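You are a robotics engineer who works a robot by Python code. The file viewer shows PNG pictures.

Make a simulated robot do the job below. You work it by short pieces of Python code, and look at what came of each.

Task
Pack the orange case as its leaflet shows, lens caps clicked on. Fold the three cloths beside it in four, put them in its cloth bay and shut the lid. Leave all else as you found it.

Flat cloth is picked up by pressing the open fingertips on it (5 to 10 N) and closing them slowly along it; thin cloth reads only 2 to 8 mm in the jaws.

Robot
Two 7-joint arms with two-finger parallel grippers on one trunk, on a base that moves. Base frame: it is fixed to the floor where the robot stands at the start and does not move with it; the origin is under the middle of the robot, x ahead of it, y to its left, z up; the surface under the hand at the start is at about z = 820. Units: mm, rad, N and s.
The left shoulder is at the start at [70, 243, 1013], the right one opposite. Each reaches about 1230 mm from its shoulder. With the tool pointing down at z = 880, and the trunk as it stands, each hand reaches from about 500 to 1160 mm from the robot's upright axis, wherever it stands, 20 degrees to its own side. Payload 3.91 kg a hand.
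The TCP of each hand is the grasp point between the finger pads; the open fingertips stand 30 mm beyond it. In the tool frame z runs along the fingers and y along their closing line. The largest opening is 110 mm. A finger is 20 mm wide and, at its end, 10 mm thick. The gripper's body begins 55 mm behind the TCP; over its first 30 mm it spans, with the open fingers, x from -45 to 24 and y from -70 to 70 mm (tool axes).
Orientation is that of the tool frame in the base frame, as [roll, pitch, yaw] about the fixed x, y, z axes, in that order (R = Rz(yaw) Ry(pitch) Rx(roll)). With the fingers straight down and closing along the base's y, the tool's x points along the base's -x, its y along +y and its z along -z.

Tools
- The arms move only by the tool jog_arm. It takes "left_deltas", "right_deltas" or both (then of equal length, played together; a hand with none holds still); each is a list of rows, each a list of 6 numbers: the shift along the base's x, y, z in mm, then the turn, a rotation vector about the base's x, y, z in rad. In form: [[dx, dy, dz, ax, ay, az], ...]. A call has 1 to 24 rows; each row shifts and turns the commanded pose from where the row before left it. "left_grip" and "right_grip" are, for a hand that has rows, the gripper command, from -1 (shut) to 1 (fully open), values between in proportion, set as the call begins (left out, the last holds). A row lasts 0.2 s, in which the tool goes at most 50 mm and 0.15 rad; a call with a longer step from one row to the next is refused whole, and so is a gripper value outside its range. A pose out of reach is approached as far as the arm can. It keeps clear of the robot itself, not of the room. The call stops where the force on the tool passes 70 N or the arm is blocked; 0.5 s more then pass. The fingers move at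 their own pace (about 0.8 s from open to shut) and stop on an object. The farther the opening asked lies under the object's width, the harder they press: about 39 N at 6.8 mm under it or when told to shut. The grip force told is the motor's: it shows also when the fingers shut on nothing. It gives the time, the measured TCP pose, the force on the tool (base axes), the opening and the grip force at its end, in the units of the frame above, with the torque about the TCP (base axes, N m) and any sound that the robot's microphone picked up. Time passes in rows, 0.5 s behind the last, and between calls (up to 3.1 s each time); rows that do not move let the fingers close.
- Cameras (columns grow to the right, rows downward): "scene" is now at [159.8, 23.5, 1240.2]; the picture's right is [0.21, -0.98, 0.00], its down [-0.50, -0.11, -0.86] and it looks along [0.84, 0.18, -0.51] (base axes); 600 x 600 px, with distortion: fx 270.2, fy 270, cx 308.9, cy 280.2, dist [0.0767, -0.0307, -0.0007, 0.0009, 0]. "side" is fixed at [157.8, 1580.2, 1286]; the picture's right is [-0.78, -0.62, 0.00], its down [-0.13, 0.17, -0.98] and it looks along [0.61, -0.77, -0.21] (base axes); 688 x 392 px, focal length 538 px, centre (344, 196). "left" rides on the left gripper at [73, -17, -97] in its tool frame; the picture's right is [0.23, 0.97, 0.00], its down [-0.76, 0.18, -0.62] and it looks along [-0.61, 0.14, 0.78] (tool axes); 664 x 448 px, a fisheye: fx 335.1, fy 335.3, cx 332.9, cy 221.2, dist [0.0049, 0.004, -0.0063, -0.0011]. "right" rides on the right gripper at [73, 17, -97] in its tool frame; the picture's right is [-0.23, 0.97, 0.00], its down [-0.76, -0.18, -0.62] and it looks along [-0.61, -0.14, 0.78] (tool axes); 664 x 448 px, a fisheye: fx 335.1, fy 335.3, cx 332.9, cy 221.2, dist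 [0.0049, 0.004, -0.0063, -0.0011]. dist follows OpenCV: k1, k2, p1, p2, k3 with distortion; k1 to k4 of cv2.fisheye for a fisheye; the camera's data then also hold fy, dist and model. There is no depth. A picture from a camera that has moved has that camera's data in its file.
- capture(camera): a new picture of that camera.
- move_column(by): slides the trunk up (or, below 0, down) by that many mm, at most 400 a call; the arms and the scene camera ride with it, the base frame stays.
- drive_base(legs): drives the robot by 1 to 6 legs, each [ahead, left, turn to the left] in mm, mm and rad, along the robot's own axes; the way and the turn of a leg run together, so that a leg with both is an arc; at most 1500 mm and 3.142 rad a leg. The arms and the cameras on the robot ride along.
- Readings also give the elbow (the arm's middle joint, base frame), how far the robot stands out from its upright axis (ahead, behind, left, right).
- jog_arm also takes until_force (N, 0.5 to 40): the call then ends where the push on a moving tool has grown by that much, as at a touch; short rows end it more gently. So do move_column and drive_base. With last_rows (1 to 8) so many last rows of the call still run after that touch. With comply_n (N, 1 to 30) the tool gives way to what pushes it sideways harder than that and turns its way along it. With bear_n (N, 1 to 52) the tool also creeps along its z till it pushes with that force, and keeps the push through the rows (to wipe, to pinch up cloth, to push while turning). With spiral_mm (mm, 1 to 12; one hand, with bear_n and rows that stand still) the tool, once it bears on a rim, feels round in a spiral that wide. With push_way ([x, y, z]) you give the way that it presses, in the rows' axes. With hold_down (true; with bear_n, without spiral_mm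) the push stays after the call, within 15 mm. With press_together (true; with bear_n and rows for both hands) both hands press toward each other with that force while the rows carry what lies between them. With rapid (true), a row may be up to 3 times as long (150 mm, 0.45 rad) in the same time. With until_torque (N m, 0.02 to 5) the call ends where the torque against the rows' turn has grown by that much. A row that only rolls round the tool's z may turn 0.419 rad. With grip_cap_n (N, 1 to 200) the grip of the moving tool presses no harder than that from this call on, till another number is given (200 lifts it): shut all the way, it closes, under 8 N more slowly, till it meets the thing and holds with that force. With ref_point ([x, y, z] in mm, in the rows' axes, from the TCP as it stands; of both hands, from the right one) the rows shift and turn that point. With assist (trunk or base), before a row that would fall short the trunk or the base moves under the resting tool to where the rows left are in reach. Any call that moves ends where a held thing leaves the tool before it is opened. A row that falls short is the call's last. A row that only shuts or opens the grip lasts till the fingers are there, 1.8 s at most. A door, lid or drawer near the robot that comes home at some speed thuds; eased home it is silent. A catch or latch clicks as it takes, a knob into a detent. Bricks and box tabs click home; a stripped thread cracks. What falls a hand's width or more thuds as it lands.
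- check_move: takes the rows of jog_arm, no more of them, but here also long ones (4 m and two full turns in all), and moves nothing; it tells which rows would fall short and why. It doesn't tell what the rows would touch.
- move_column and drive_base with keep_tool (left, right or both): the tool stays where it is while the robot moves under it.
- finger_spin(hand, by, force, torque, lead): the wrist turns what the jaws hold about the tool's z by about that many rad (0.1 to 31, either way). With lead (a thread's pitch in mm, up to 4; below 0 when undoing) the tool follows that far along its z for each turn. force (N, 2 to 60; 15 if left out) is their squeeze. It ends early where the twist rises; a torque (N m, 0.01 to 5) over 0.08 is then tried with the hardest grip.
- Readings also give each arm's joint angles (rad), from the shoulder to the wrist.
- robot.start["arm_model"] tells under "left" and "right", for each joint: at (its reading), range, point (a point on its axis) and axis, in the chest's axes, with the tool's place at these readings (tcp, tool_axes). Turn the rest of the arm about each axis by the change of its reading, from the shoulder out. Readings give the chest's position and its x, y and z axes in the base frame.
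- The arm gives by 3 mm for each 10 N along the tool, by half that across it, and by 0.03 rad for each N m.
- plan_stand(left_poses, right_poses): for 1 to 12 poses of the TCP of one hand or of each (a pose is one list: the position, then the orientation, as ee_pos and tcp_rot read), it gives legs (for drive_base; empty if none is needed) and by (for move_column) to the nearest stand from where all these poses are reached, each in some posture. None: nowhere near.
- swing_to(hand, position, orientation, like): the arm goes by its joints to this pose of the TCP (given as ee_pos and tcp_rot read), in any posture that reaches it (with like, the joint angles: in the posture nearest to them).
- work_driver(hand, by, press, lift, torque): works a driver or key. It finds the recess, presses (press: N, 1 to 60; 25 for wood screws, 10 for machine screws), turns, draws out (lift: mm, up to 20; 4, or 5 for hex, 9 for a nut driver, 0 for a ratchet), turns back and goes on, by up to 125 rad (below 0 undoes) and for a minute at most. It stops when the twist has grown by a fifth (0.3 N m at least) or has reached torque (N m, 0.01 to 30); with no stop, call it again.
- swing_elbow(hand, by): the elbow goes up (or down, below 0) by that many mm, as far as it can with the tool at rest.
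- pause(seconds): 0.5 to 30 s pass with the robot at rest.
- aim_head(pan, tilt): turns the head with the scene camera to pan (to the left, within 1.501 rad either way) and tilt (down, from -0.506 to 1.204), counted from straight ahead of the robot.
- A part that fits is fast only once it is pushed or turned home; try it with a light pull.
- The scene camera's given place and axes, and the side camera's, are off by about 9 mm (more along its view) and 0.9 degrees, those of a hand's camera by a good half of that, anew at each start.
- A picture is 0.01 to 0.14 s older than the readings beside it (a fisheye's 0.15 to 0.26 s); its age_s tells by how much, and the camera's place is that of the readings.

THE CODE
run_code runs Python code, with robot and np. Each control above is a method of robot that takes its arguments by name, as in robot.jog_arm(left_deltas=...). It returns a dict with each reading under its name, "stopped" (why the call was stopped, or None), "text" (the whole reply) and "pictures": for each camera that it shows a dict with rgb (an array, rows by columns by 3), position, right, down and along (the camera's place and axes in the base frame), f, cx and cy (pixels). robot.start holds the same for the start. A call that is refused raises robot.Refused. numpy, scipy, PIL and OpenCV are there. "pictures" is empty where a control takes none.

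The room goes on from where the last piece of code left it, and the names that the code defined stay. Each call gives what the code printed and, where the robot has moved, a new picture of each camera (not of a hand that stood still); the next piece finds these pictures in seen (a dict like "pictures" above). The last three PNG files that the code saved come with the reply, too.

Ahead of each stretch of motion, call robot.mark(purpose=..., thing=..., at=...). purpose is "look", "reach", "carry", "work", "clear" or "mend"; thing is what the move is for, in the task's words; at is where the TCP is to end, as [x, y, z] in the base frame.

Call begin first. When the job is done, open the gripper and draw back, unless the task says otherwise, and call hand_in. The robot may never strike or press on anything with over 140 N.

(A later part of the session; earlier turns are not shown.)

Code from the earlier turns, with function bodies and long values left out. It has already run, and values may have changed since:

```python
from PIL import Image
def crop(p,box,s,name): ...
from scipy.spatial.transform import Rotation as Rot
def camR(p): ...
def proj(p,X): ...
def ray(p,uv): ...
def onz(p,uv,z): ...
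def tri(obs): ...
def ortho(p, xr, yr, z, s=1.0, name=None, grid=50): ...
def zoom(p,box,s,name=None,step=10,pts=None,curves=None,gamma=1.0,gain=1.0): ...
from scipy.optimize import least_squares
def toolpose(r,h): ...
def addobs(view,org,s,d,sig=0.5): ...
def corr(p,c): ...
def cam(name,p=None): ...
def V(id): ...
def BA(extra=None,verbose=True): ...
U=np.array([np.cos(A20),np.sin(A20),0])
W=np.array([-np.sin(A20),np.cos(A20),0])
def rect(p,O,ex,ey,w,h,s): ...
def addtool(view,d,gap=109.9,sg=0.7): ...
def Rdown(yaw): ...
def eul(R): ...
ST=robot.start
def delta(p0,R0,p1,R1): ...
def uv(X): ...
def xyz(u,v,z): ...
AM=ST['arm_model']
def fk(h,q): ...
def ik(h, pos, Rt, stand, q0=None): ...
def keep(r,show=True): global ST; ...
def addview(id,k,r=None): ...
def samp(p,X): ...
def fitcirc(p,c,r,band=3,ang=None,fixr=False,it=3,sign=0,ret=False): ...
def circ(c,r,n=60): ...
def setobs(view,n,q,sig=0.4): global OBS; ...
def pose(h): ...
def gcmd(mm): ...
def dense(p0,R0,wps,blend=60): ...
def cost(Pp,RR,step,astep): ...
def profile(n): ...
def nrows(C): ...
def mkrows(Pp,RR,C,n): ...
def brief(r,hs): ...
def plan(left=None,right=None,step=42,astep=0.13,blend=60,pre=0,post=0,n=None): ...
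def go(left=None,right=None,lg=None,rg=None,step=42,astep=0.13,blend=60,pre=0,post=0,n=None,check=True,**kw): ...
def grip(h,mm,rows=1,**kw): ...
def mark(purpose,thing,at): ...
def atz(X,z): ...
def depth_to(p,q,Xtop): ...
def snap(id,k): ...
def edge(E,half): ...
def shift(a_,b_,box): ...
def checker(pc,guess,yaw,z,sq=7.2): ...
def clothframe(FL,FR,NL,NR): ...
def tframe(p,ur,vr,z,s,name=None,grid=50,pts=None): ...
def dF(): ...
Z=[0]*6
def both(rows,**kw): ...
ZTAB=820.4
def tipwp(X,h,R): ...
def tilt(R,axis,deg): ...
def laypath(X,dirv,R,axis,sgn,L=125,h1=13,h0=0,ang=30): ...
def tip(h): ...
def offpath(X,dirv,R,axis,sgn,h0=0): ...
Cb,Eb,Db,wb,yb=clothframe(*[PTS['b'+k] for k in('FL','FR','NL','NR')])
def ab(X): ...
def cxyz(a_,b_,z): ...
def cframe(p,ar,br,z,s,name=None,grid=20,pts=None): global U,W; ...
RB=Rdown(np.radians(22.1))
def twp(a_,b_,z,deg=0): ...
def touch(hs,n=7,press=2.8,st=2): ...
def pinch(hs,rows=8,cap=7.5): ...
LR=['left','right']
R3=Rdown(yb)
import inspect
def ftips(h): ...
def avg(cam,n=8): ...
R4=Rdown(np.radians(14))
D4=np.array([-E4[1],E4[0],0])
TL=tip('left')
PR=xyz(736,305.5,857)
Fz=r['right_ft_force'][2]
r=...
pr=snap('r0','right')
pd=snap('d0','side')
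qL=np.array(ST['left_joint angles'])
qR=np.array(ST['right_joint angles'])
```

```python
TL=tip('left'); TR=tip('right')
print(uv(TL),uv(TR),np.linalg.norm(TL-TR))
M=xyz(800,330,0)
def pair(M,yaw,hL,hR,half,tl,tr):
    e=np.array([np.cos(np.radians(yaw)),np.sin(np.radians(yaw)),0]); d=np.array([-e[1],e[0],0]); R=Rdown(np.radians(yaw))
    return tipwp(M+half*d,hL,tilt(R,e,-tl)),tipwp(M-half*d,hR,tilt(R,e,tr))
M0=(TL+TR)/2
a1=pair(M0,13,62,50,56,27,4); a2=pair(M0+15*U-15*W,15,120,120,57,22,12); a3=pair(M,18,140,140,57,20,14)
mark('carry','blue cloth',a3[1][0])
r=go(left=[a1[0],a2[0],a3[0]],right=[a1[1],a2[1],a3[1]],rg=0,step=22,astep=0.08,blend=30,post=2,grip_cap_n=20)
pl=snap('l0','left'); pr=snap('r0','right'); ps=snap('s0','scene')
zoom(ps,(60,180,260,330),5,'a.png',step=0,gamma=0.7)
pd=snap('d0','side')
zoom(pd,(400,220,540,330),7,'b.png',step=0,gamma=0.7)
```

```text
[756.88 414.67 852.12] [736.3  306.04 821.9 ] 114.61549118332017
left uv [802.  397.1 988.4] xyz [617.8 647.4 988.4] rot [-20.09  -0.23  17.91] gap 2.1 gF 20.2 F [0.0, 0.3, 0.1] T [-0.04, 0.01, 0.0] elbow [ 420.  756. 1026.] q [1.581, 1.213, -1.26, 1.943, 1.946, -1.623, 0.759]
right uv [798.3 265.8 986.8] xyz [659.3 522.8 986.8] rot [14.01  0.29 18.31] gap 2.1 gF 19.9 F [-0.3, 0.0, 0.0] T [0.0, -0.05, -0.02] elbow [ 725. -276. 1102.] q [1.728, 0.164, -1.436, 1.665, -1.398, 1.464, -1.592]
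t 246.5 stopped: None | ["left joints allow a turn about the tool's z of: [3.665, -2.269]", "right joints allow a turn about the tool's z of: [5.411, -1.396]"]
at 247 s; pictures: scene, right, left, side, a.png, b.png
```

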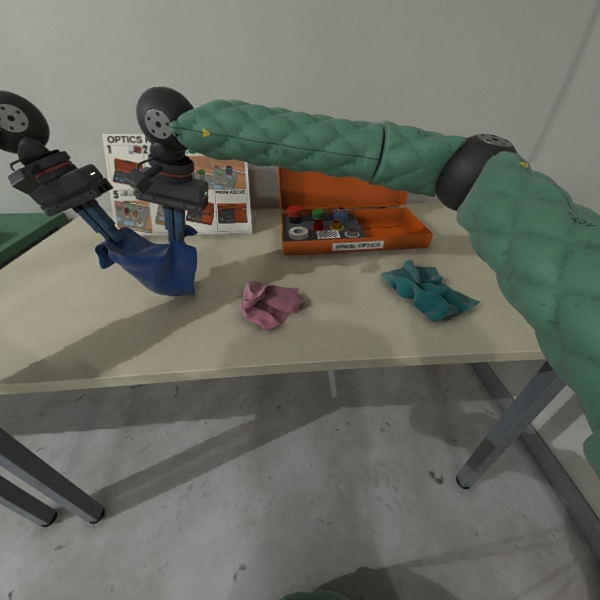

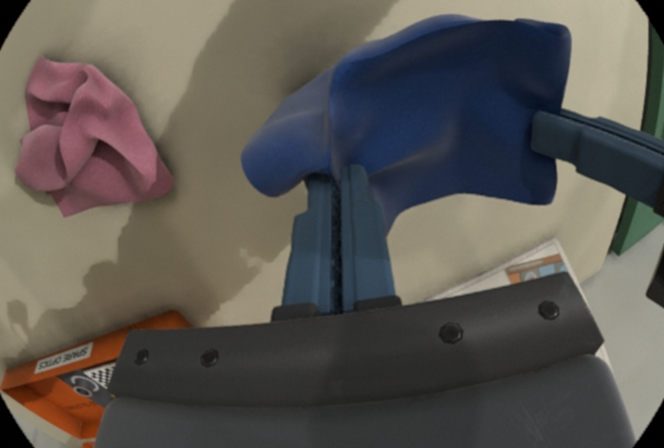

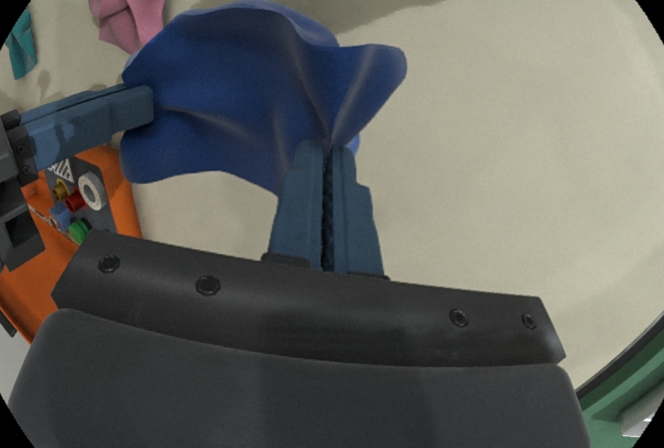

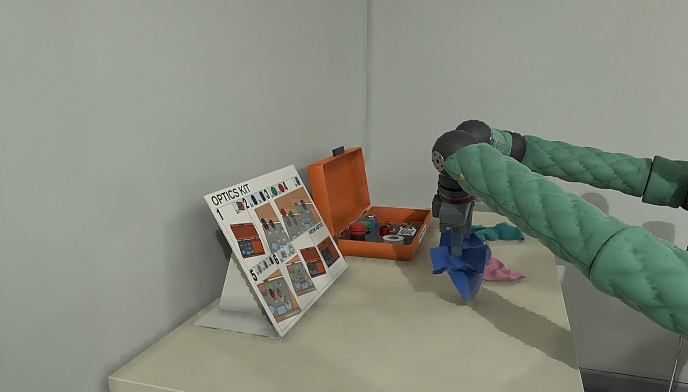

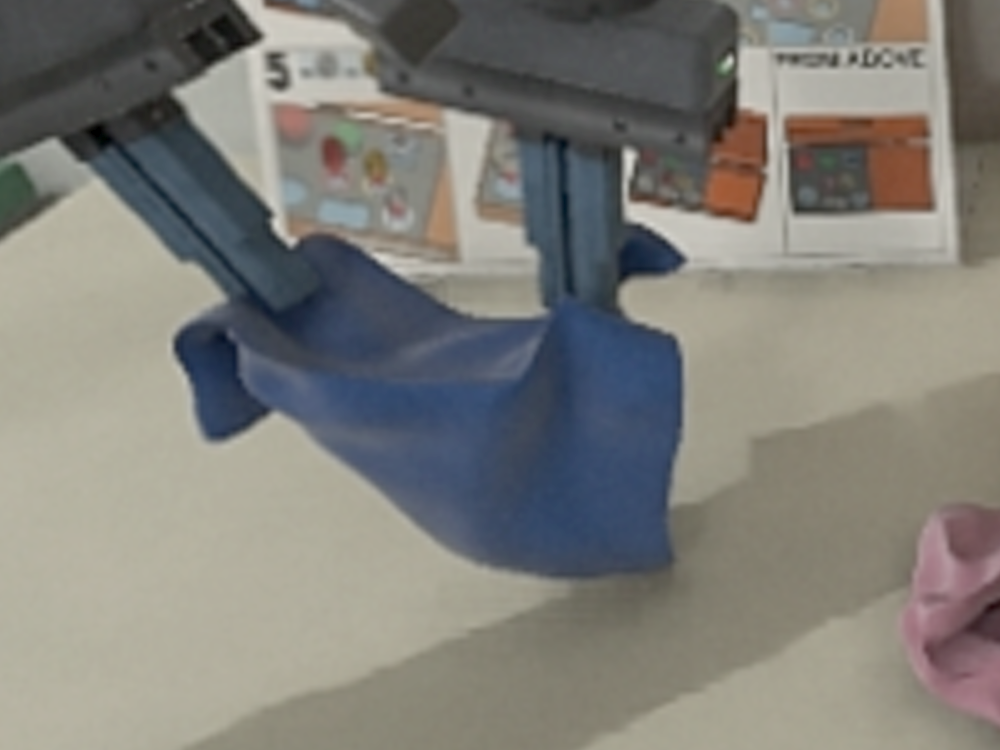

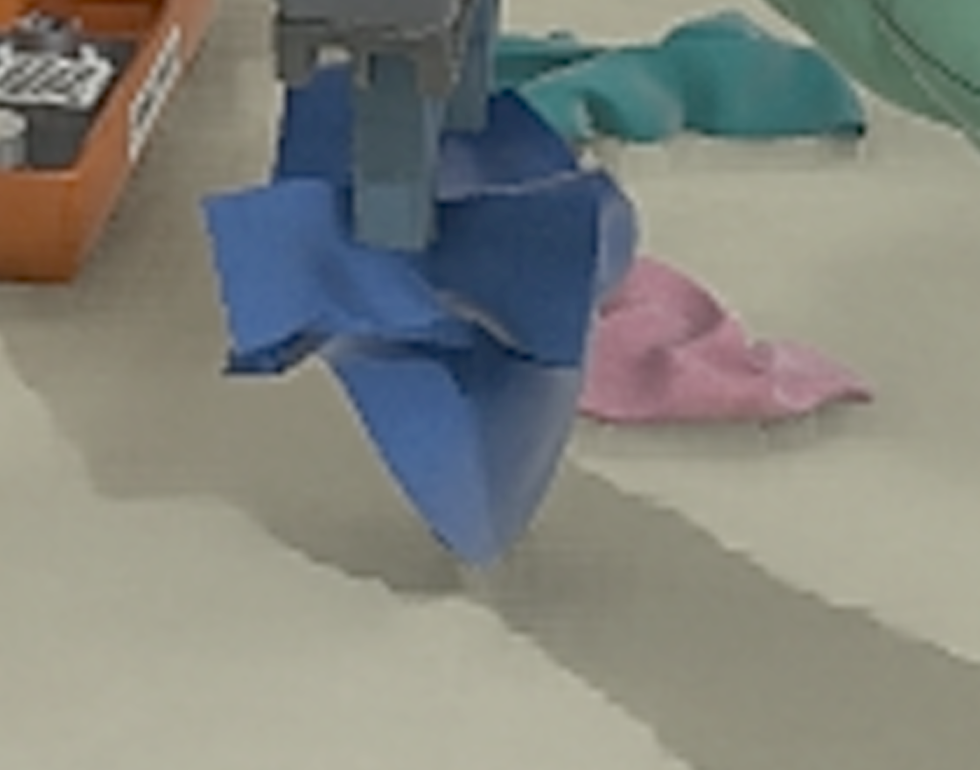

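```python
for h in LR: print(h,np.array(AM[h]['range']).round(2).tolist())
Pp=np.array(AM['right']['point']); print(np.linalg.norm(Pp[3]-Pp[1]),np.linalg.norm(Pp[5]-Pp[3]),np.linalg.norm(np.array(AM['right']['tcp'])-Pp[5]))
def ikall(h,pos,Rt,stand,n=30,seed=0):
    c=xyz(stand[0],stand[1],stand[3]); Rb_=Rot.from_euler('z',stand[2]).as_matrix(); c=c+Rb_@[9,2,0]
    pl_=Rb_.T@(pos-c); Rl=Rb_.T@Rt; rg=np.array(AM[h]['range']); mid=rg.mean(1); hw=(rg[:,1]-rg[:,0])/2
    out=[]; q=np.array(ST[h+'_joint angles'])
    for ez in range(-300,351,50):
        def f(q):
            p,R,pts=fk(h,q); return np.r_[p-pl_,200*Rot.from_matrix(R@Rl.T).as_rotvec(),0.02*(pts[3][2]-ez)]
        s=least_squares(f,np.clip(q,rg[:,0]+.01,rg[:,1]-.01),bounds=(rg[:,0],rg[:,1])); p,R,pts=fk(h,s.x)
        if np.linalg.norm(s.fun[:6])<1 and abs(pts[3][2]-ez)<25:
            out.append((uv(Rb_@pts[3]+c).round(),round(float(np.min(hw-abs(s.x-mid))),2),int(np.argmin(hw-abs(s.x-mid))+1),s.x.round(2)))
    return out
def Rflat(pitch,yaw=0):
    # fingers along +u (turned left by yaw), pitched down; camera on the left
    R=tilt(Rdown(np.radians(20-90)),W,-(90-pitch)); return tilt(R,[0,0,1],yaw)
print(uv(Rflat(25)[:,2]).round(2),uv(Rflat(25)[:,0]).round(2))
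for stand in [(127,18),(0,18),(-80,18),(0,150)]:
  for v,yaw in [(300,0),(300,25),(-90,0)]:
    R=Rflat(25,yaw); P=xyz(582,v,822)-30*R[:,2]
    print(stand,v,yaw)
    for o in ikall('right',P,R,(stand[0],stand[1],0.344,1012.6)): print('    ',o)
```

```text
left [[-1.15, 2.97], [-0.4, 2.57], [-2.57, 2.57], [0.03, 2.51], [-2.86, 2.86], [-2.01, 2.01], [-3.0, 3.0]]
right [[-1.15, 2.97], [-0.4, 2.57], [-2.57, 2.57], [0.03, 2.51], [-2.86, 2.86], [-2.01, 2.01], [-3.0, 3.0]]
542.0748749019825 500.5553815513324 190.02462998253674
[ 0.91 -0.   -0.42] [ 0.  1. -0.]
(127, 18) 300 0
     (array([ 690.,  -33., 1128.]), 0.0, 6, array([ 1.81, -0.3 , -1.87,  2.14, -2.31,  2.01,  0.83]))
     (array([ 676.,  -21., 1163.]), 0.06, 6, array([ 1.89, -0.33, -1.9 ,  2.14, -2.25,  1.95,  0.89]))
     (array([ 648.,   -2., 1213.]), 0.04, 2, array([ 2.  , -0.36, -1.93,  2.14, -2.16,  1.84,  0.96]))
     (array([ 619.,   16., 1252.]), 0.0, 2, array([ 2.11, -0.4 , -1.96,  2.14, -2.1 ,  1.75,  1.02]))
(127, 18) 300 25
     (array([ 732., -157.,  963.]), 0.02, 5, array([ 1.48, -0.06, -1.76,  2.3 , -2.84,  1.86,  0.23]))
     (array([ 733., -147., 1013.]), 0.09, 5, array([ 1.58, -0.08, -1.81,  2.3 , -2.77,  1.83,  0.34]))
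     (array([ 728., -133., 1063.]), 0.15, 5, array([ 1.67, -0.11, -1.85,  2.3 , -2.71,  1.78,  0.44]))
     (array([ 718., -118., 1113.]), 0.21, 5, array([ 1.77, -0.14, -1.9 ,  2.3 , -2.65,  1.73,  0.54]))
     (array([ 702.,  -99., 1163.]), 0.22, 4, array([ 1.87, -0.18, -1.94,  2.3 , -2.6 ,  1.68,  0.64]))
     (array([ 678.,  -76., 1213.]), 0.18, 2, array([ 1.98, -0.22, -1.98,  2.3 , -2.55,  1.61,  0.74]))
     (array([ 645.,  -50., 1263.]), 0.13, 2, array([ 2.1 , -0.27, -2.02,  2.3 , -2.5 ,  1.53,  0.85]))
     (array([ 597.,  -17., 1313.]), 0.06, 2, array([ 2.24, -0.34, -2.06,  2.3 , -2.45,  1.43,  0.98]))
     (array([ 549.,   14., 1349.]), 0.0, 2, array([ 2.36, -0.4 , -2.09,  2.3 , -2.42,  1.34,  1.09]))
(127, 18) -90 0
(0, 18) 300 0
     (array([ 603., -147.,  963.]), 0.0, 6, array([ 1.48, -0.08, -1.72,  2.01, -2.74,  2.01,  0.33]))
     (array([ 604., -138., 1013.]), 0.05, 6, array([ 1.57, -0.1 , -1.78,  2.01, -2.64,  1.96,  0.43]))
     (array([ 600., -126., 1063.]), 0.1, 6, array([ 1.67, -0.12, -1.84,  2.01, -2.55,  1.9 ,  0.53]))
     (array([ 590., -111., 1113.]), 0.17, 6, array([ 1.77, -0.15, -1.9 ,  2.01, -2.46,  1.84,  0.62]))
     (array([ 573.,  -91., 1163.]), 0.21, 2, array([ 1.88, -0.19, -1.96,  2.01, -2.37,  1.76,  0.71]))
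     (array([ 548.,  -67., 1213.]), 0.16, 2, array([ 1.99, -0.24, -2.02,  2.01, -2.29,  1.67,  0.8 ]))
     (array([ 512.,  -36., 1263.]), 0.1, 2, array([ 2.11, -0.3 , -2.08,  2.01, -2.21,  1.56,  0.89]))
     (array([ 458.,    6., 1313.]), 0.01, 2, array([ 2.26, -0.39, -2.15,  2.01, -2.12,  1.41,  0.99]))
(0, 18) 300 25
     (array([ 609., -237.,  963.]), 0.01, 5, array([ 1.48,  0.09, -1.72,  2.15, -2.86,  1.6 ,  0.1 ]))
     (array([ 611., -228., 1013.]), 0.05, 5, array([ 1.58,  0.07, -1.79,  2.15, -2.81,  1.56,  0.2 ]))
     (array([ 609., -215., 1063.]), 0.1, 5, array([ 1.67,  0.04, -1.86,  2.15, -2.76,  1.53,  0.31]))
     (array([ 601., -198., 1113.]), 0.15, 5, array([ 1.77,  0.01, -1.93,  2.15, -2.72,  1.48,  0.41]))
     (array([ 588., -177., 1163.]), 0.19, 5, array([ 1.87, -0.03, -1.99,  2.15, -2.68,  1.43,  0.51]))
     (array([ 568., -151., 1213.]), 0.23, 5, array([ 1.97, -0.08, -2.06,  2.15, -2.64,  1.37,  0.62]))
     (array([ 538., -117., 1263.]), 0.25, 2, array([ 2.09, -0.15, -2.13,  2.15, -2.6 ,  1.31,  0.75]))
     (array([ 495.,  -73., 1313.]), 0.17, 2, array([ 2.22, -0.23, -2.2 ,  2.15, -2.57,  1.22,  0.89]))
     (array([ 422.,   -7., 1363.]), 0.04, 2, array([ 2.39, -0.37, -2.28,  2.15, -2.55,  1.09,  1.1 ]))
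(0, 18) -90 0
(-80, 18) 300 0
     (array([ 521., -181.,  919.]), 0.0, 5, array([ 1.39, -0.02, -1.63,  1.91, -2.86,  1.89,  0.15]))
     (array([ 527., -177.,  963.]), 0.09, 5, array([ 1.48, -0.03, -1.7 ,  1.91, -2.78,  1.86,  0.24]))
     (array([ 528., -169., 1013.]), 0.18, 5, array([ 1.57, -0.04, -1.77,  1.91, -2.68,  1.82,  0.34]))
     (array([ 525., -157., 1063.]), 0.24, 6, array([ 1.67, -0.07, -1.85,  1.91, -2.59,  1.77,  0.44]))
     (array([ 515., -140., 1113.]), 0.3, 6, array([ 1.77, -0.1 , -1.92,  1.91, -2.5 ,  1.7 ,  0.53]))
     (array([ 499., -119., 1163.]), 0.26, 2, array([ 1.88, -0.14, -2.  ,  1.91, -2.42,  1.63,  0.63]))
     (array([ 475.,  -92., 1213.]), 0.21, 2, array([ 1.99, -0.19, -2.07,  1.91, -2.33,  1.54,  0.72]))
     (array([ 440.,  -56., 1263.]), 0.14, 2, array([ 2.11, -0.27, -2.16,  1.91, -2.25,  1.43,  0.82]))
     (array([ 384.,   -4., 1313.]), 0.03, 2, array([ 2.26, -0.37, -2.25,  1.91, -2.15,  1.27,  0.94]))
(-80, 18) 300 25
     (array([ 527., -266.,  963.]), 0.01, 5, array([ 1.48,  0.14, -1.7 ,  2.03, -2.85,  1.44,  0.03]))
     (array([ 530., -258., 1013.]), 0.05, 5, array([ 1.58,  0.12, -1.78,  2.03, -2.81,  1.41,  0.13]))
     (array([ 529., -245., 1063.]), 0.09, 5, array([ 1.67,  0.1 , -1.86,  2.03, -2.77,  1.37,  0.24]))
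     (array([ 522., -228., 1113.]), 0.13, 5, array([ 1.77,  0.06, -1.94,  2.03, -2.73,  1.33,  0.34]))
     (array([ 510., -205., 1163.]), 0.17, 5, array([ 1.87,  0.02, -2.02,  2.03, -2.7 ,  1.28,  0.45]))
     (array([ 491., -177., 1213.]), 0.2, 5, array([ 1.98, -0.04, -2.11,  2.03, -2.67,  1.22,  0.57]))
     (array([ 463., -139., 1263.]), 0.22, 5, array([ 2.09, -0.11, -2.19,  2.03, -2.64,  1.15,  0.71]))
     (array([ 420.,  -88., 1313.]), 0.19, 2, array([ 2.22, -0.21, -2.29,  2.03, -2.62,  1.07,  0.88]))
     (array([ 337.,    1., 1363.]), 0.01, 2, array([ 2.41, -0.39, -2.41,  2.03, -2.63,  0.93,  1.16]))
(-80, 18) -90 0
     (array([ 406., -568., 1063.]), 0.0, 5, array([ 1.72,  0.74, -1.99,  2.44, -2.86,  1.56,  0.31]))
     (array([ 412., -549., 1113.]), 0.03, 5, array([ 1.84,  0.69, -2.12,  2.44, -2.83,  1.53,  0.42]))
     (array([ 416., -524., 1163.]), 0.05, 5, array([ 1.95,  0.63, -2.24,  2.44, -2.81,  1.49,  0.53]))
     (array([ 417., -491., 1213.]), 0.07, 4, array([ 2.05,  0.56, -2.35,  2.44, -2.79,  1.45,  0.64]))
     (array([ 415., -449., 1263.]), 0.07, 4, array([ 2.15,  0.46, -2.46,  2.44, -2.77,  1.4 ,  0.77]))
     (array([ 409., -393., 1313.]), 0.0, 3, array([ 2.24,  0.35, -2.56,  2.44, -2.76,  1.35,  0.92]))
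(0, 150) 300 0
     (array([ 607., -144.,  971.]), 0.0, 6, array([ 1.5 ,  0.16, -1.75,  2.26, -2.77,  2.01,  0.35]))
     (array([ 610., -135., 1013.]), 0.03, 6, array([ 1.58,  0.14, -1.81,  2.26, -2.7 ,  1.97,  0.43]))
     (array([ 608., -122., 1063.]), 0.08, 6, array([ 1.67,  0.11, -1.87,  2.26, -2.62,  1.92,  0.54]))
     (array([ 602., -104., 1113.]), 0.14, 6, array([ 1.77,  0.08, -1.94,  2.26, -2.55,  1.86,  0.63]))
     (array([ 590.,  -82., 1163.]), 0.21, 6, array([ 1.87,  0.04, -2.01,  2.26, -2.48,  1.8 ,  0.73]))
     (array([ 572.,  -55., 1213.]), 0.25, 4, array([ 1.97, -0.01, -2.07,  2.26, -2.41,  1.72,  0.83]))
     (array([ 545.,  -21., 1263.]), 0.25, 4, array([ 2.08, -0.08, -2.14,  2.26, -2.35,  1.62,  0.93]))
     (array([ 506.,   22., 1313.]), 0.24, 2, array([ 2.2 , -0.16, -2.21,  2.26, -2.29,  1.51,  1.03]))
     (array([ 444.,   85., 1363.]), 0.11, 2, array([ 2.36, -0.29, -2.29,  2.26, -2.23,  1.35,  1.17]))
(0, 150) 300 25
     (array([ 593., -232., 1032.]), 0.0, 5, array([ 1.62,  0.32, -1.86,  2.37, -2.86,  1.51,  0.22]))
     (array([ 593., -222., 1063.]), 0.02, 5, array([ 1.68,  0.3 , -1.91,  2.37, -2.85,  1.5 ,  0.29]))
     (array([ 590., -203., 1113.]), 0.04, 5, array([ 1.78,  0.26, -1.99,  2.37, -2.82,  1.46,  0.39]))
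     (array([ 583., -179., 1163.]), 0.06, 5, array([ 1.88,  0.22, -2.07,  2.37, -2.8 ,  1.43,  0.5 ]))
     (array([ 570., -150., 1213.]), 0.08, 5, array([ 1.98,  0.16, -2.14,  2.37, -2.78,  1.38,  0.62]))
     (array([ 550., -112., 1263.]), 0.1, 5, array([ 2.08,  0.09, -2.22,  2.37, -2.76,  1.33,  0.74]))
     (array([ 520.,  -64., 1313.]), 0.11, 5, array([ 2.19, -0.01, -2.3 ,  2.37, -2.75,  1.28,  0.89]))
     (array([ 473.,    3., 1363.]), 0.11, 5, array([ 2.33, -0.14, -2.38,  2.37, -2.76,  1.2 ,  1.09]))
(0, 150) -90 0
at 247 s; pictures: none, as the robot has not moved
```

```python
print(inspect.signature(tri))
def tri2(obs):
    A=np.zeros((3,3));b=np.zeros(3);L=[]
    for p,q in obs:
        d=ray(p,np.array([q],float))[0]; d/=np.linalg.norm(d); M=np.eye(3)-np.outer(d,d); A+=M; b+=M@p['position']; L.append((M,p['position']))
    X=np.linalg.solve(A,b); return X,[round(float(np.linalg.norm(M@(X-o))),1) for M,o in L]
for nm,o in [('dangle',[(ps,(195,293)),(pd,(468.6,301.1))]),('tubeA',[(ps,(196,249)),(pd,(491,253.6))]),('tubeB',[(ps,(108,257)),(pd,(486,245))]),('farA',[(ps,(196.5,232)),(pd,(444,230))])]:
    X,e=tri2(o); print(nm,uv(X).round(),e)
print(uv(tip('left')),uv(tip('right')))
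for q in [(88,213),(2,293),(2,393),(300,372),(545,356),(450,209)]: print(q,uv(onz(ps,np.array([q],float),820)).round())
AR=avg('right',6); AL=avg('left',6); AS=avg('scene',8); AD=avg('side',8)
zoom(AS.astype(np.uint8),(80,205,220,305),7,'a.png',step=10,gamma=0.6)
zoom(AD.astype(np.uint8),(415,220,515,315),9,'b.png',step=10,gamma=0.6)
Image.fromarray(np.vstack([zoom(AR.astype(np.uint8),(200,0,600,260),2.5,step=0,gamma=0.6),zoom(AL.astype(np.uint8),(60,0,460,220),2.5,step=0,gamma=0.6)])).save('c.png')
```

```text
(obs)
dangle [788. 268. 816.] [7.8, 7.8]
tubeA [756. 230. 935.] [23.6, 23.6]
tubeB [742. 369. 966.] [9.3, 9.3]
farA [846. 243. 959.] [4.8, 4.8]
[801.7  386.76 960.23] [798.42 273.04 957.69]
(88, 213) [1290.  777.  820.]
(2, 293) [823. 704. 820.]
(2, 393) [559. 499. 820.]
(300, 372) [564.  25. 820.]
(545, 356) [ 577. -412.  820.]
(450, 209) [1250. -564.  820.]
at 247 s; pictures: a.png, b.png, c.png
```

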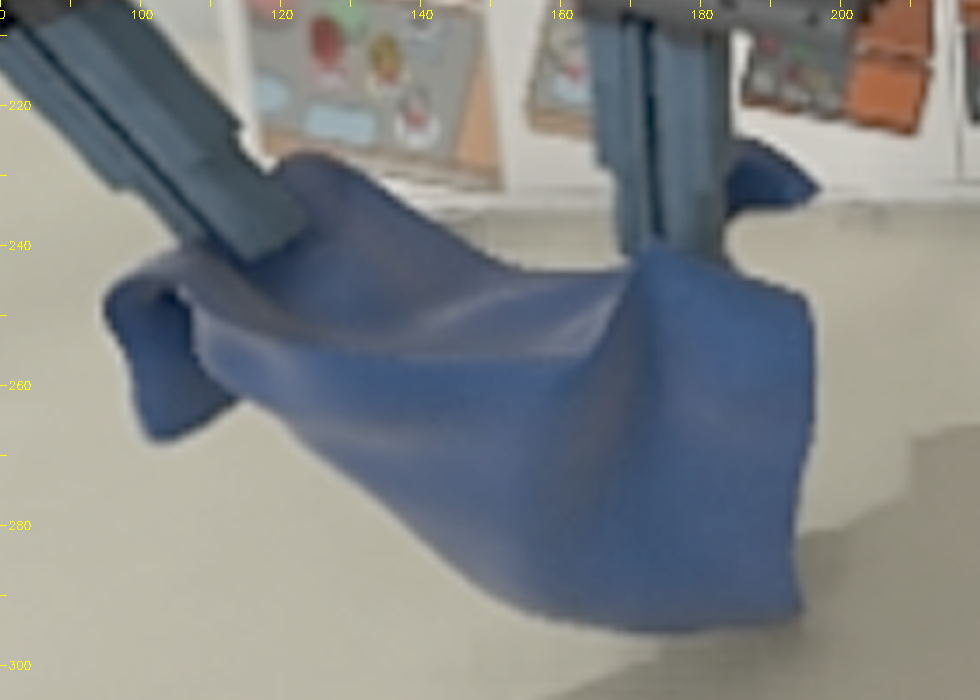

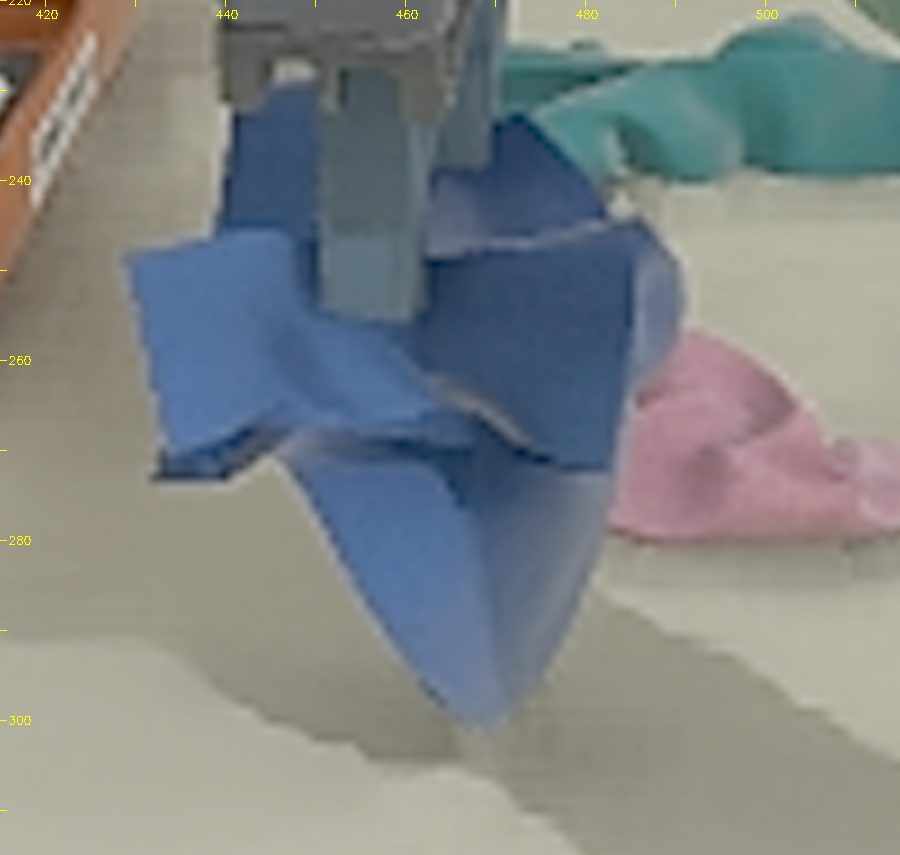

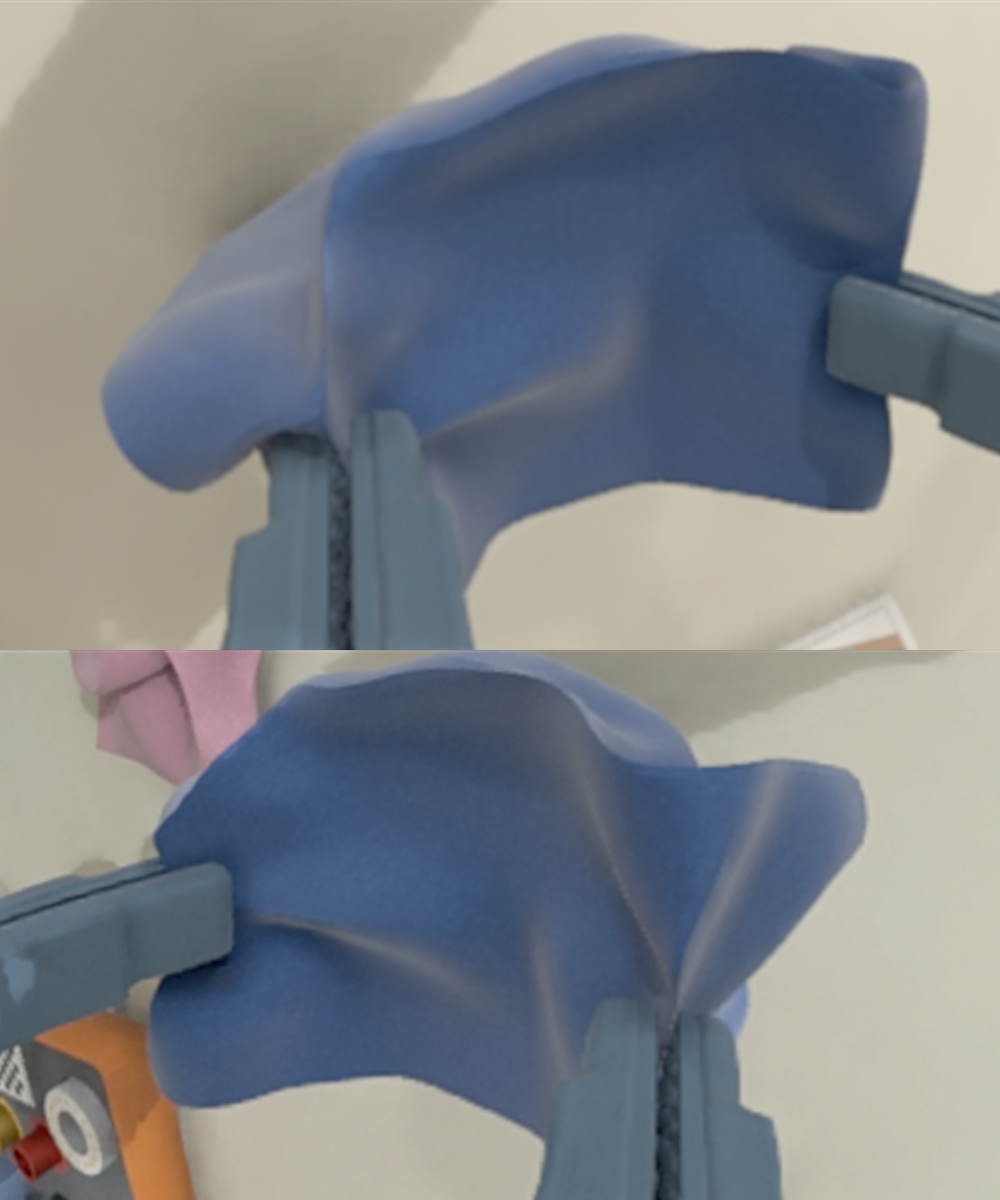

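```python
a1=pair(xyz(782,332,0),19,112,110,58,18,14); a2=pair(xyz(735,338,0),20,55,52,60,15,13); a3=pair(xyz(700,340,0),20,22,20,60,13,13); a4=pair(xyz(690,340,0),20,9,9,59,13,13)
mark('mend','blue cloth',a4[1][0])
r=go(left=[a[0] for a in(a1,a2,a3,a4)],right=[a[1] for a in(a1,a2,a3,a4)],step=16,astep=0.08,blend=25,post=2)
pl=snap('l0','left'); pr=snap('r0','right'); ps=snap('s0','scene')
zoom(ps,(60,240,260,370),5,'a.png',step=0,gamma=0.7)
pd=snap('d0','side')
zoom(pd,(440,270,560,360),8,'b.png',step=0,gamma=0.7)
```

```text
left uv [690.4 406.2 858.7] xyz [509.8 617.8 858.7] rot [-12.93   0.17  19.97] gap 2.1 gF 20.5 F [0.3, 0.2, 1.0] T [-0.05, 0.02, 0.01] elbow [ 324.  790. 1003.] q [1.419, 1.403, -1.323, 2.241, 1.756, -1.496, 0.841]
right uv [689.2 274.2 858.6] xyz [553.9 493.4 858.6] rot [13.33 -0.11 19.8 ] gap 2.1 gF 19.8 F [0.1, 0.0, 0.2] T [-0.01, 0.0, 0.0] elbow [ 732. -272. 1045.] q [1.628, 0.157, -1.555, 1.909, -1.562, 1.344, -1.384]
t 249.6 stopped: None | ["left joints allow a turn about the tool's z of: [3.84, -2.094]", "right joints allow a turn about the tool's z of: [4.363, -1.571]"]
at 250 s; pictures: scene, right, left, side, a.png, b.png
```

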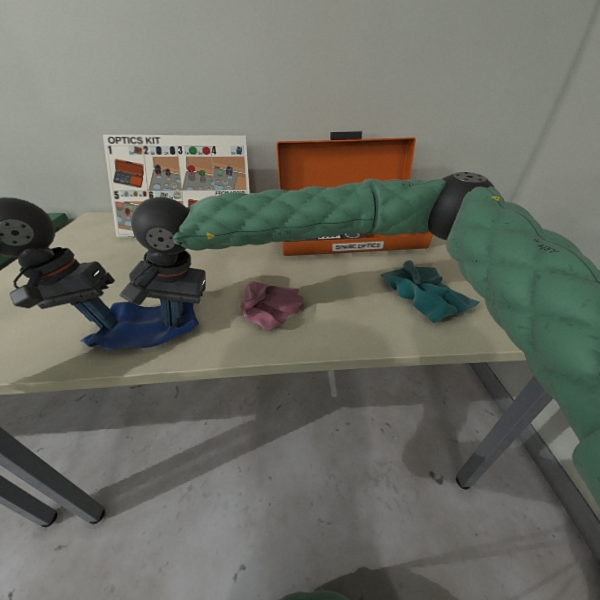

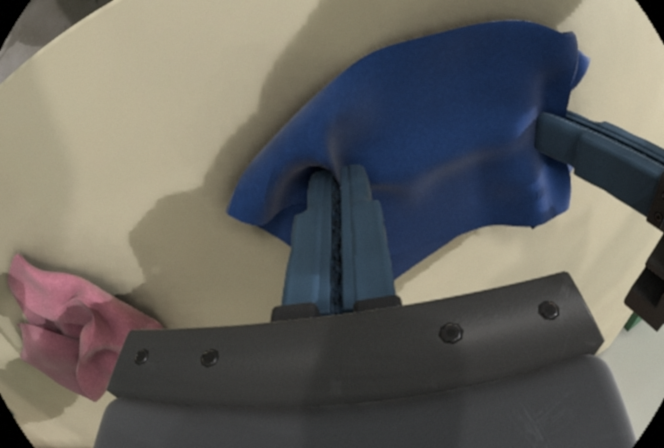

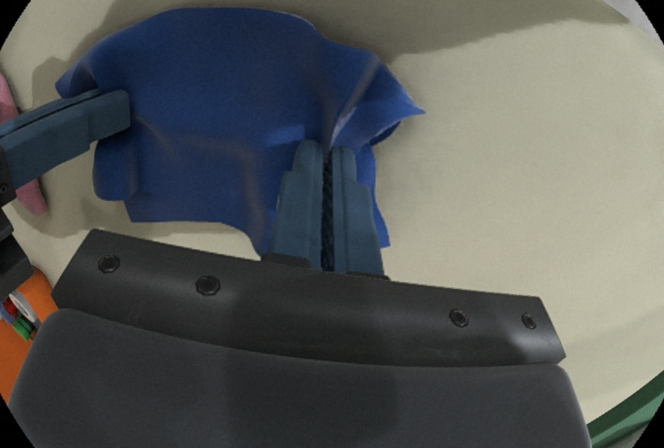

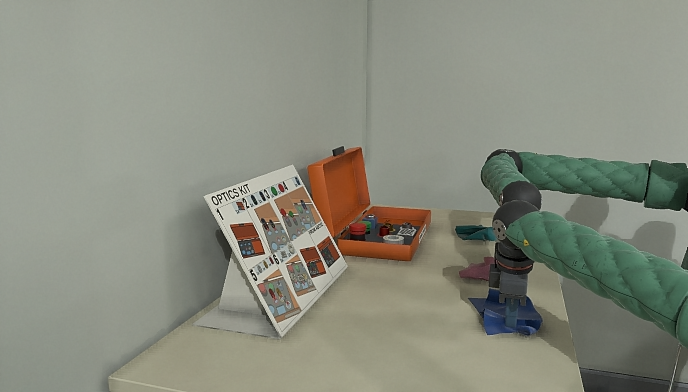

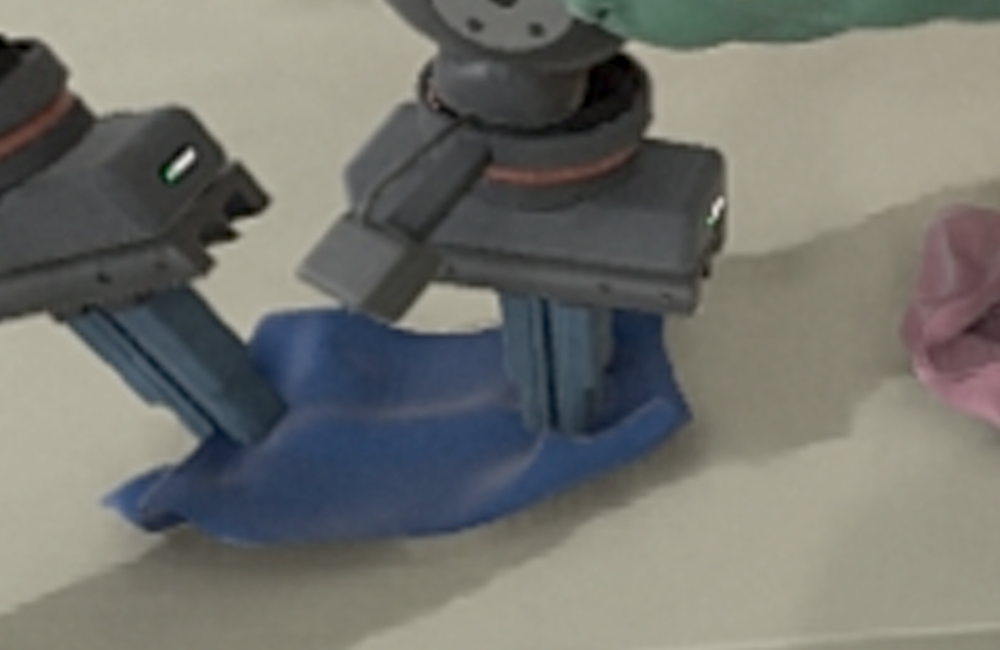

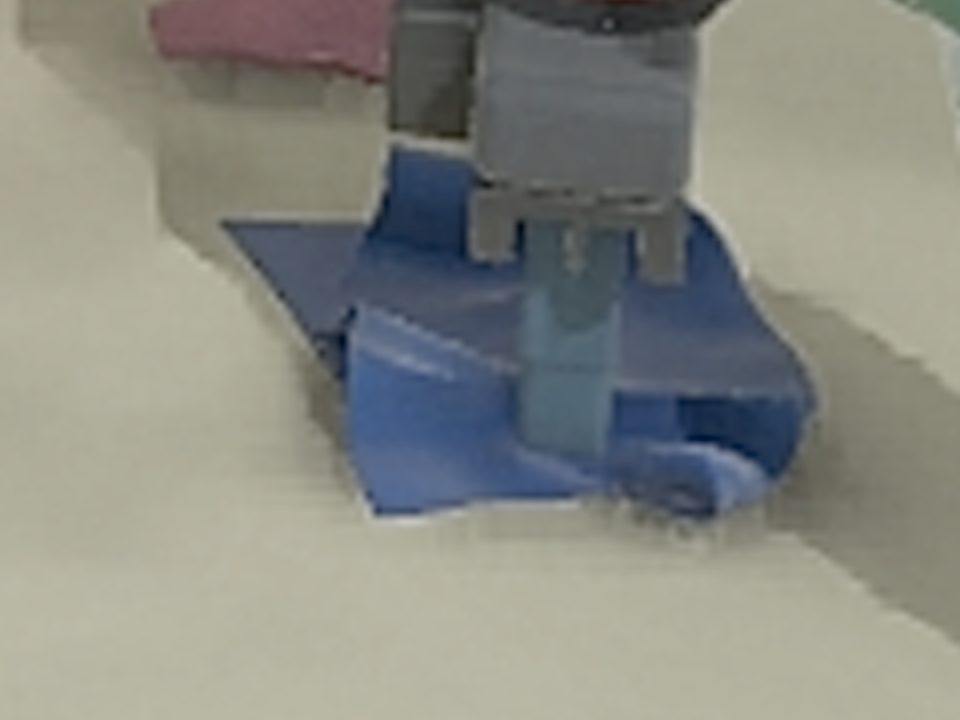

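```python
mark('mend','blue cloth',atz(pose('right')[0],880))
r=touch(LR,n=6,press=1.8,st=1.8)
rowsL=[[*(W*11),0,0,0],[*(W*12),0,0,0],Z]; rowsR=[[*(-W*11),0,0,0],[*(-W*12),0,0,0],Z]
# while opening, the outer fingers of the leaning hands would sink: rise by as much
for rr in (rowsL,rowsR):
    rr[0][2]+=2.4; rr[1][2]+=2.4
r=keep(robot.jog_arm(left_deltas=[Z]+rowsL,right_deltas=[Z]+rowsR,left_grip=gcmd(42),right_grip=gcmd(42)),False); brief(r,LR)
R20=Rdown(np.radians(20))
r=go(left=[(pose('left')[0]+[0,0,30],pose('left')[1]),(xyz(745,445,935),R20)],right=[(pose('right')[0]+[0,0,30],pose('right')[1]),(xyz(745,250,935),R20)],step=30,post=2)
pl=snap('l0','left'); pr=snap('r0','right'); ps=snap('s0','scene')
i1=tframe(pl,(590,850),(190,500),ZTAB+4,2.2,grid=20); i2=tframe(pr,(590,850),(190,500),ZTAB+4,2.2,grid=20)
Image.fromarray(np.hstack([i1,i2])).save('c.png')
zoom(ps,(60,240,260,370),5,'a.png',step=0,gamma=0.7)
pd=snap('d0','side')
zoom(pd,(440,270,560,360),8,'b.png',step=0,gamma=0.7)
```

```text
left uv [689.7 406.  854.9] xyz [509.3 617.4 854.9] rot [-12.81   0.17  19.97] gap 2.1 gF 20.1 F [1.0, 0.6, 5.7] T [0.03, 0.07, -0.03] elbow [ 323.  789. 1002.] q [1.412, 1.403, -1.325, 2.243, 1.749, -1.491, 0.841]
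right uv [689.1 273.5 853.8] xyz [554.  492.7 853.8] rot [13.38 -0.23 19.8 ] gap 2.1 gF 20.1 F [-0.2, 0.6, 2.6] T [-0.01, -0.04, -0.02] elbow [ 732. -273. 1042.] q [1.623, 0.157, -1.56, 1.911, -1.569, 1.34, -1.384]
t 251.4 stopped: None | ["left joints allow a turn about the tool's z of: [3.84, -2.094]", "right joints allow a turn about the tool's z of: [4.363, -1.571]", 'a touch in row 4; it went on from row 7']
left uv [690.2 429.  857.9] xyz [501.8 639.2 857.9] rot [-12.93   0.29  19.97] gap 42.0 gF 0.1 F [0.2, 0.0, 0.4] T [-0.02, 0.01, -0.03] elbow [ 307.  793. 1004.] q [1.407, 1.435, -1.312, 2.222, 1.763, -1.501, 0.791]
right uv [689.4 251.6 858.3] xyz [561.8 472.2 858.3] rot [13.33 -0.23 19.8 ] gap 41.6 gF 0.1 F [-0.3, 1.2, 4.1] T [-0.04, -0.08, 0.01] elbow [ 730. -295. 1044.] q [1.627, 0.199, -1.553, 1.946, -1.562, 1.346, -1.391]
t 253.9 stopped: None | ["left joints allow a turn about the tool's z of: [3.665, -2.094]", "right joints allow a turn about the tool's z of: [4.363, -1.571]"]
left uv [744.8 444.9 935.4] xyz [547.7 672.8 935.4] rot [-0.09 -0.23 19.97] gap 42.0 gF 0.1 F [-0.4, 0.0, -0.5] T [0.0, -0.05, -0.02] elbow [ 379.  773. 1014.] q [1.511, 1.293, -1.251, 2.107, 1.681, -1.796, 0.827]
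right uv [744.8 249.  934.6] xyz [614.7 488.7 934.6] rot [-0.32  0.   19.8 ] gap 42.0 gF 0.2 F [-0.3, 0.1, 0.0] T [-0.02, -0.03, -0.01] elbow [ 725. -255. 1113.] q [1.756, 0.126, -1.538, 1.749, -1.389, 1.595, -1.515]
t 255.7 stopped: None | ["left joints allow a turn about the tool's z of: [3.665, -2.094]", "right joints allow a turn about the tool's z of: [5.061, -1.396]"]
at 256 s; pictures: scene, right, left, side, c.png, a.png, b.png
```

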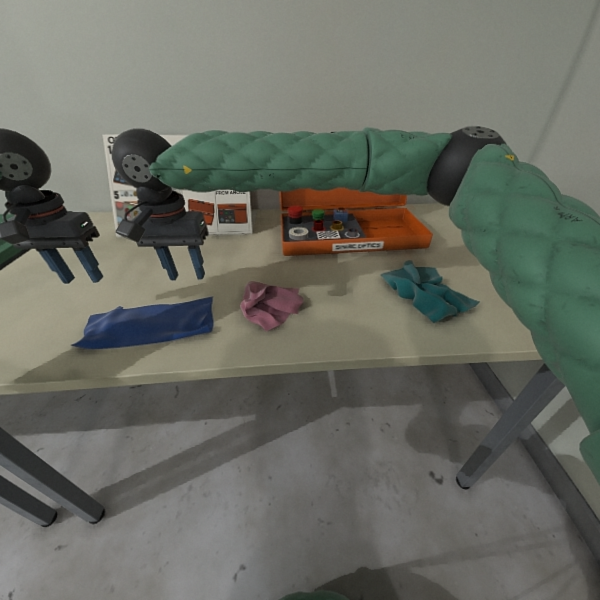

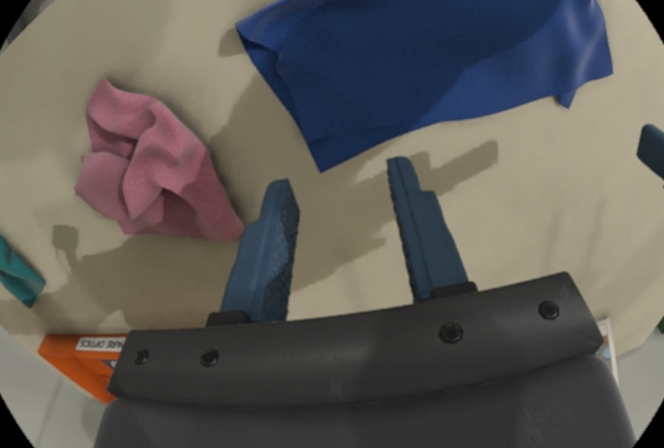

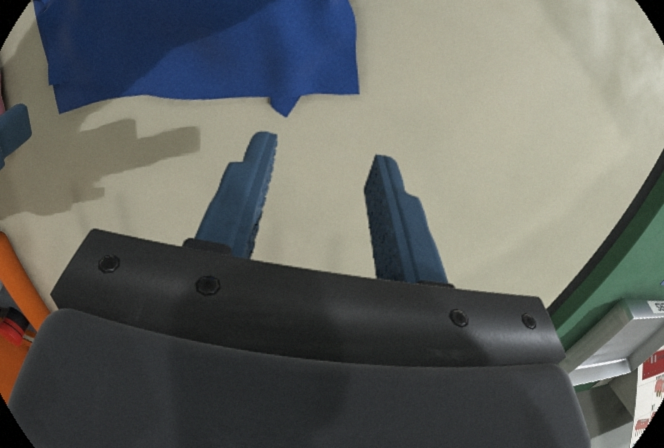

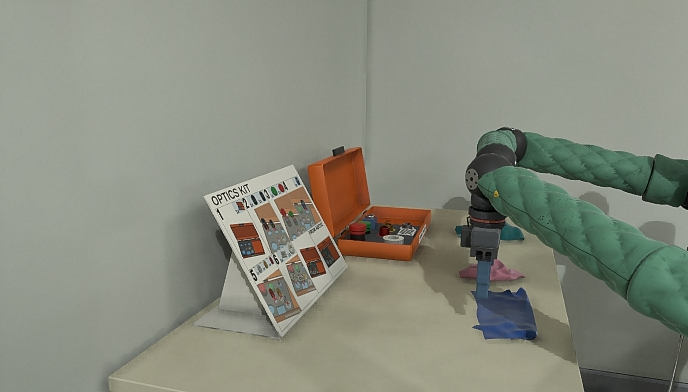

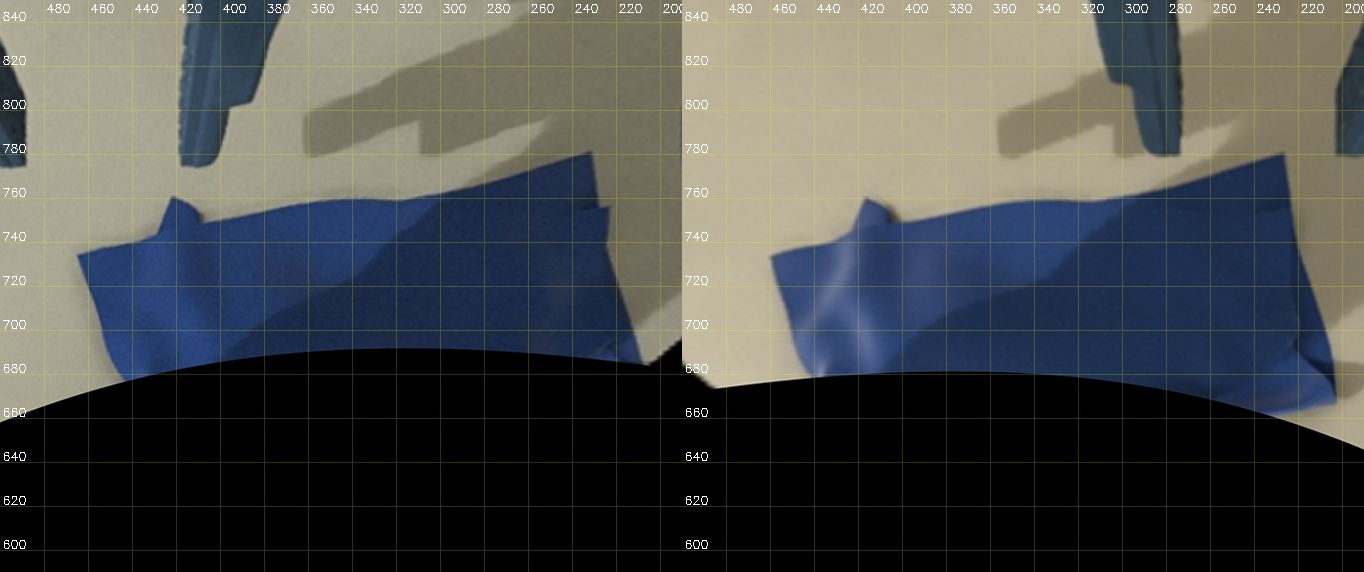

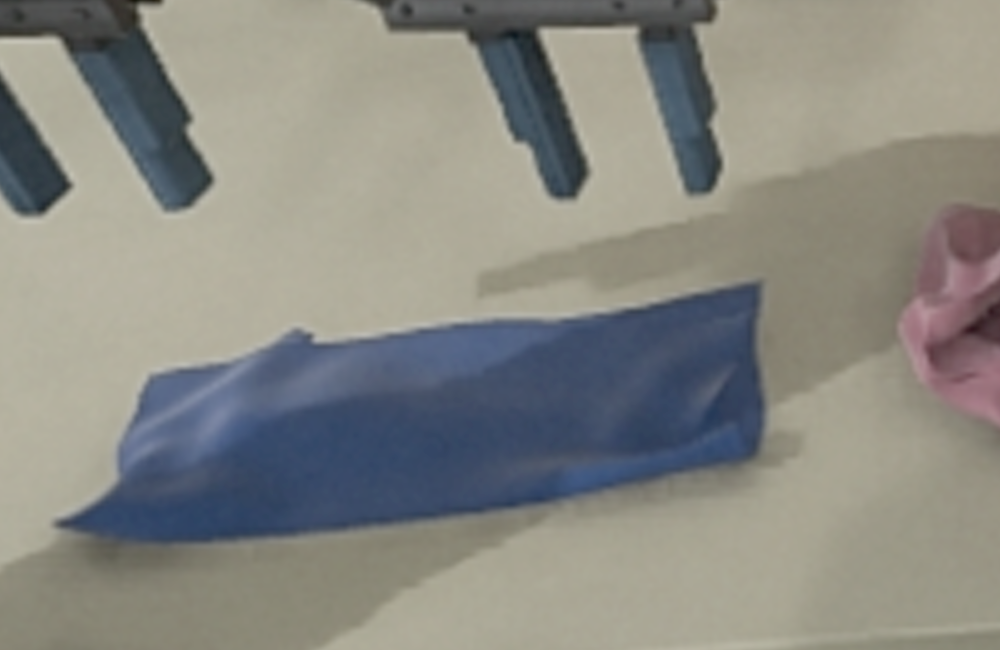

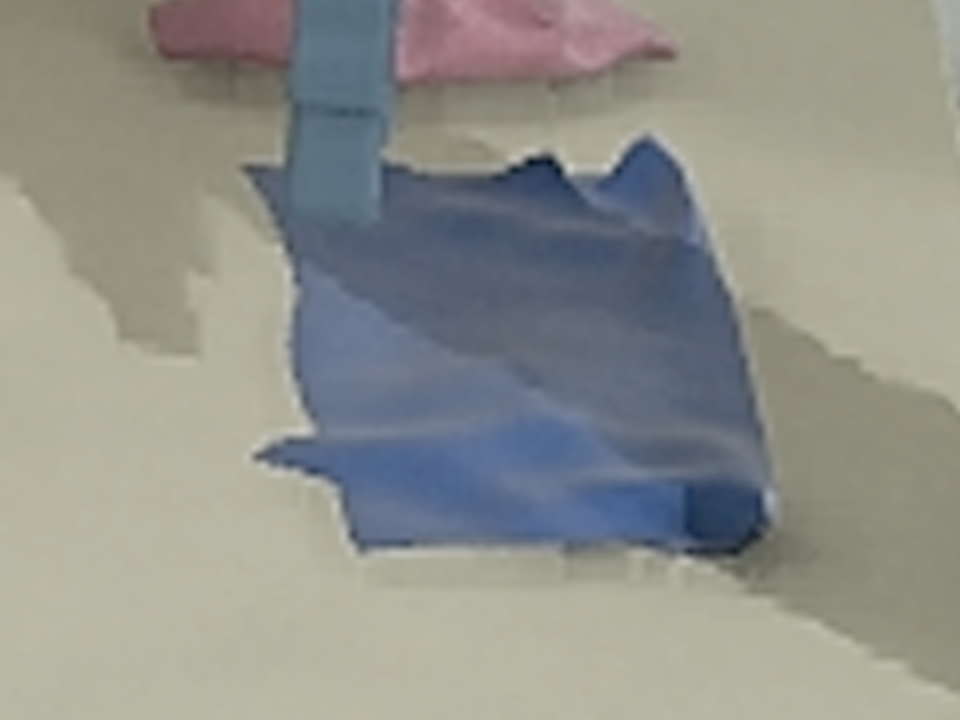

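```python
def snapavg(id,cam,n=6):
    p=dict(snap(id,cam)); A=[robot.capture(camera=cam)['pictures'][cam]['rgb'].astype(np.float32) for i in range(n)]
    p['rgb']=np.clip(np.mean(A,0)+0.5,0,255).astype(np.uint8); return p
def enh(im,g=0.6,gain=1.25): return np.clip(255*gain*(im/255.)**g-60,0,255).astype(np.uint8)
pl=snapavg('l0','left'); pr=snapavg('r0','right'); ps=snapavg('s0','scene'); pd=snapavg('d0','side')
Image.fromarray(enh(np.vstack([zoom(pl,(150,0,390,130),5,step=0),zoom(pr,(420,0,660,130),5,step=0)]))).save('a.png')
Image.fromarray(enh(np.vstack([zoom(pr,(215,0,455,185),4,step=0),zoom(pl,(0,0,240,130),4,step=0)]))).save('b.png')
Image.fromarray(enh(tframe(ps,(590,800),(180,490),ZTAB+2,3.5,grid=20))).save('c.png')
```

```text
at 256 s; pictures: a.png, b.png, c.png
```

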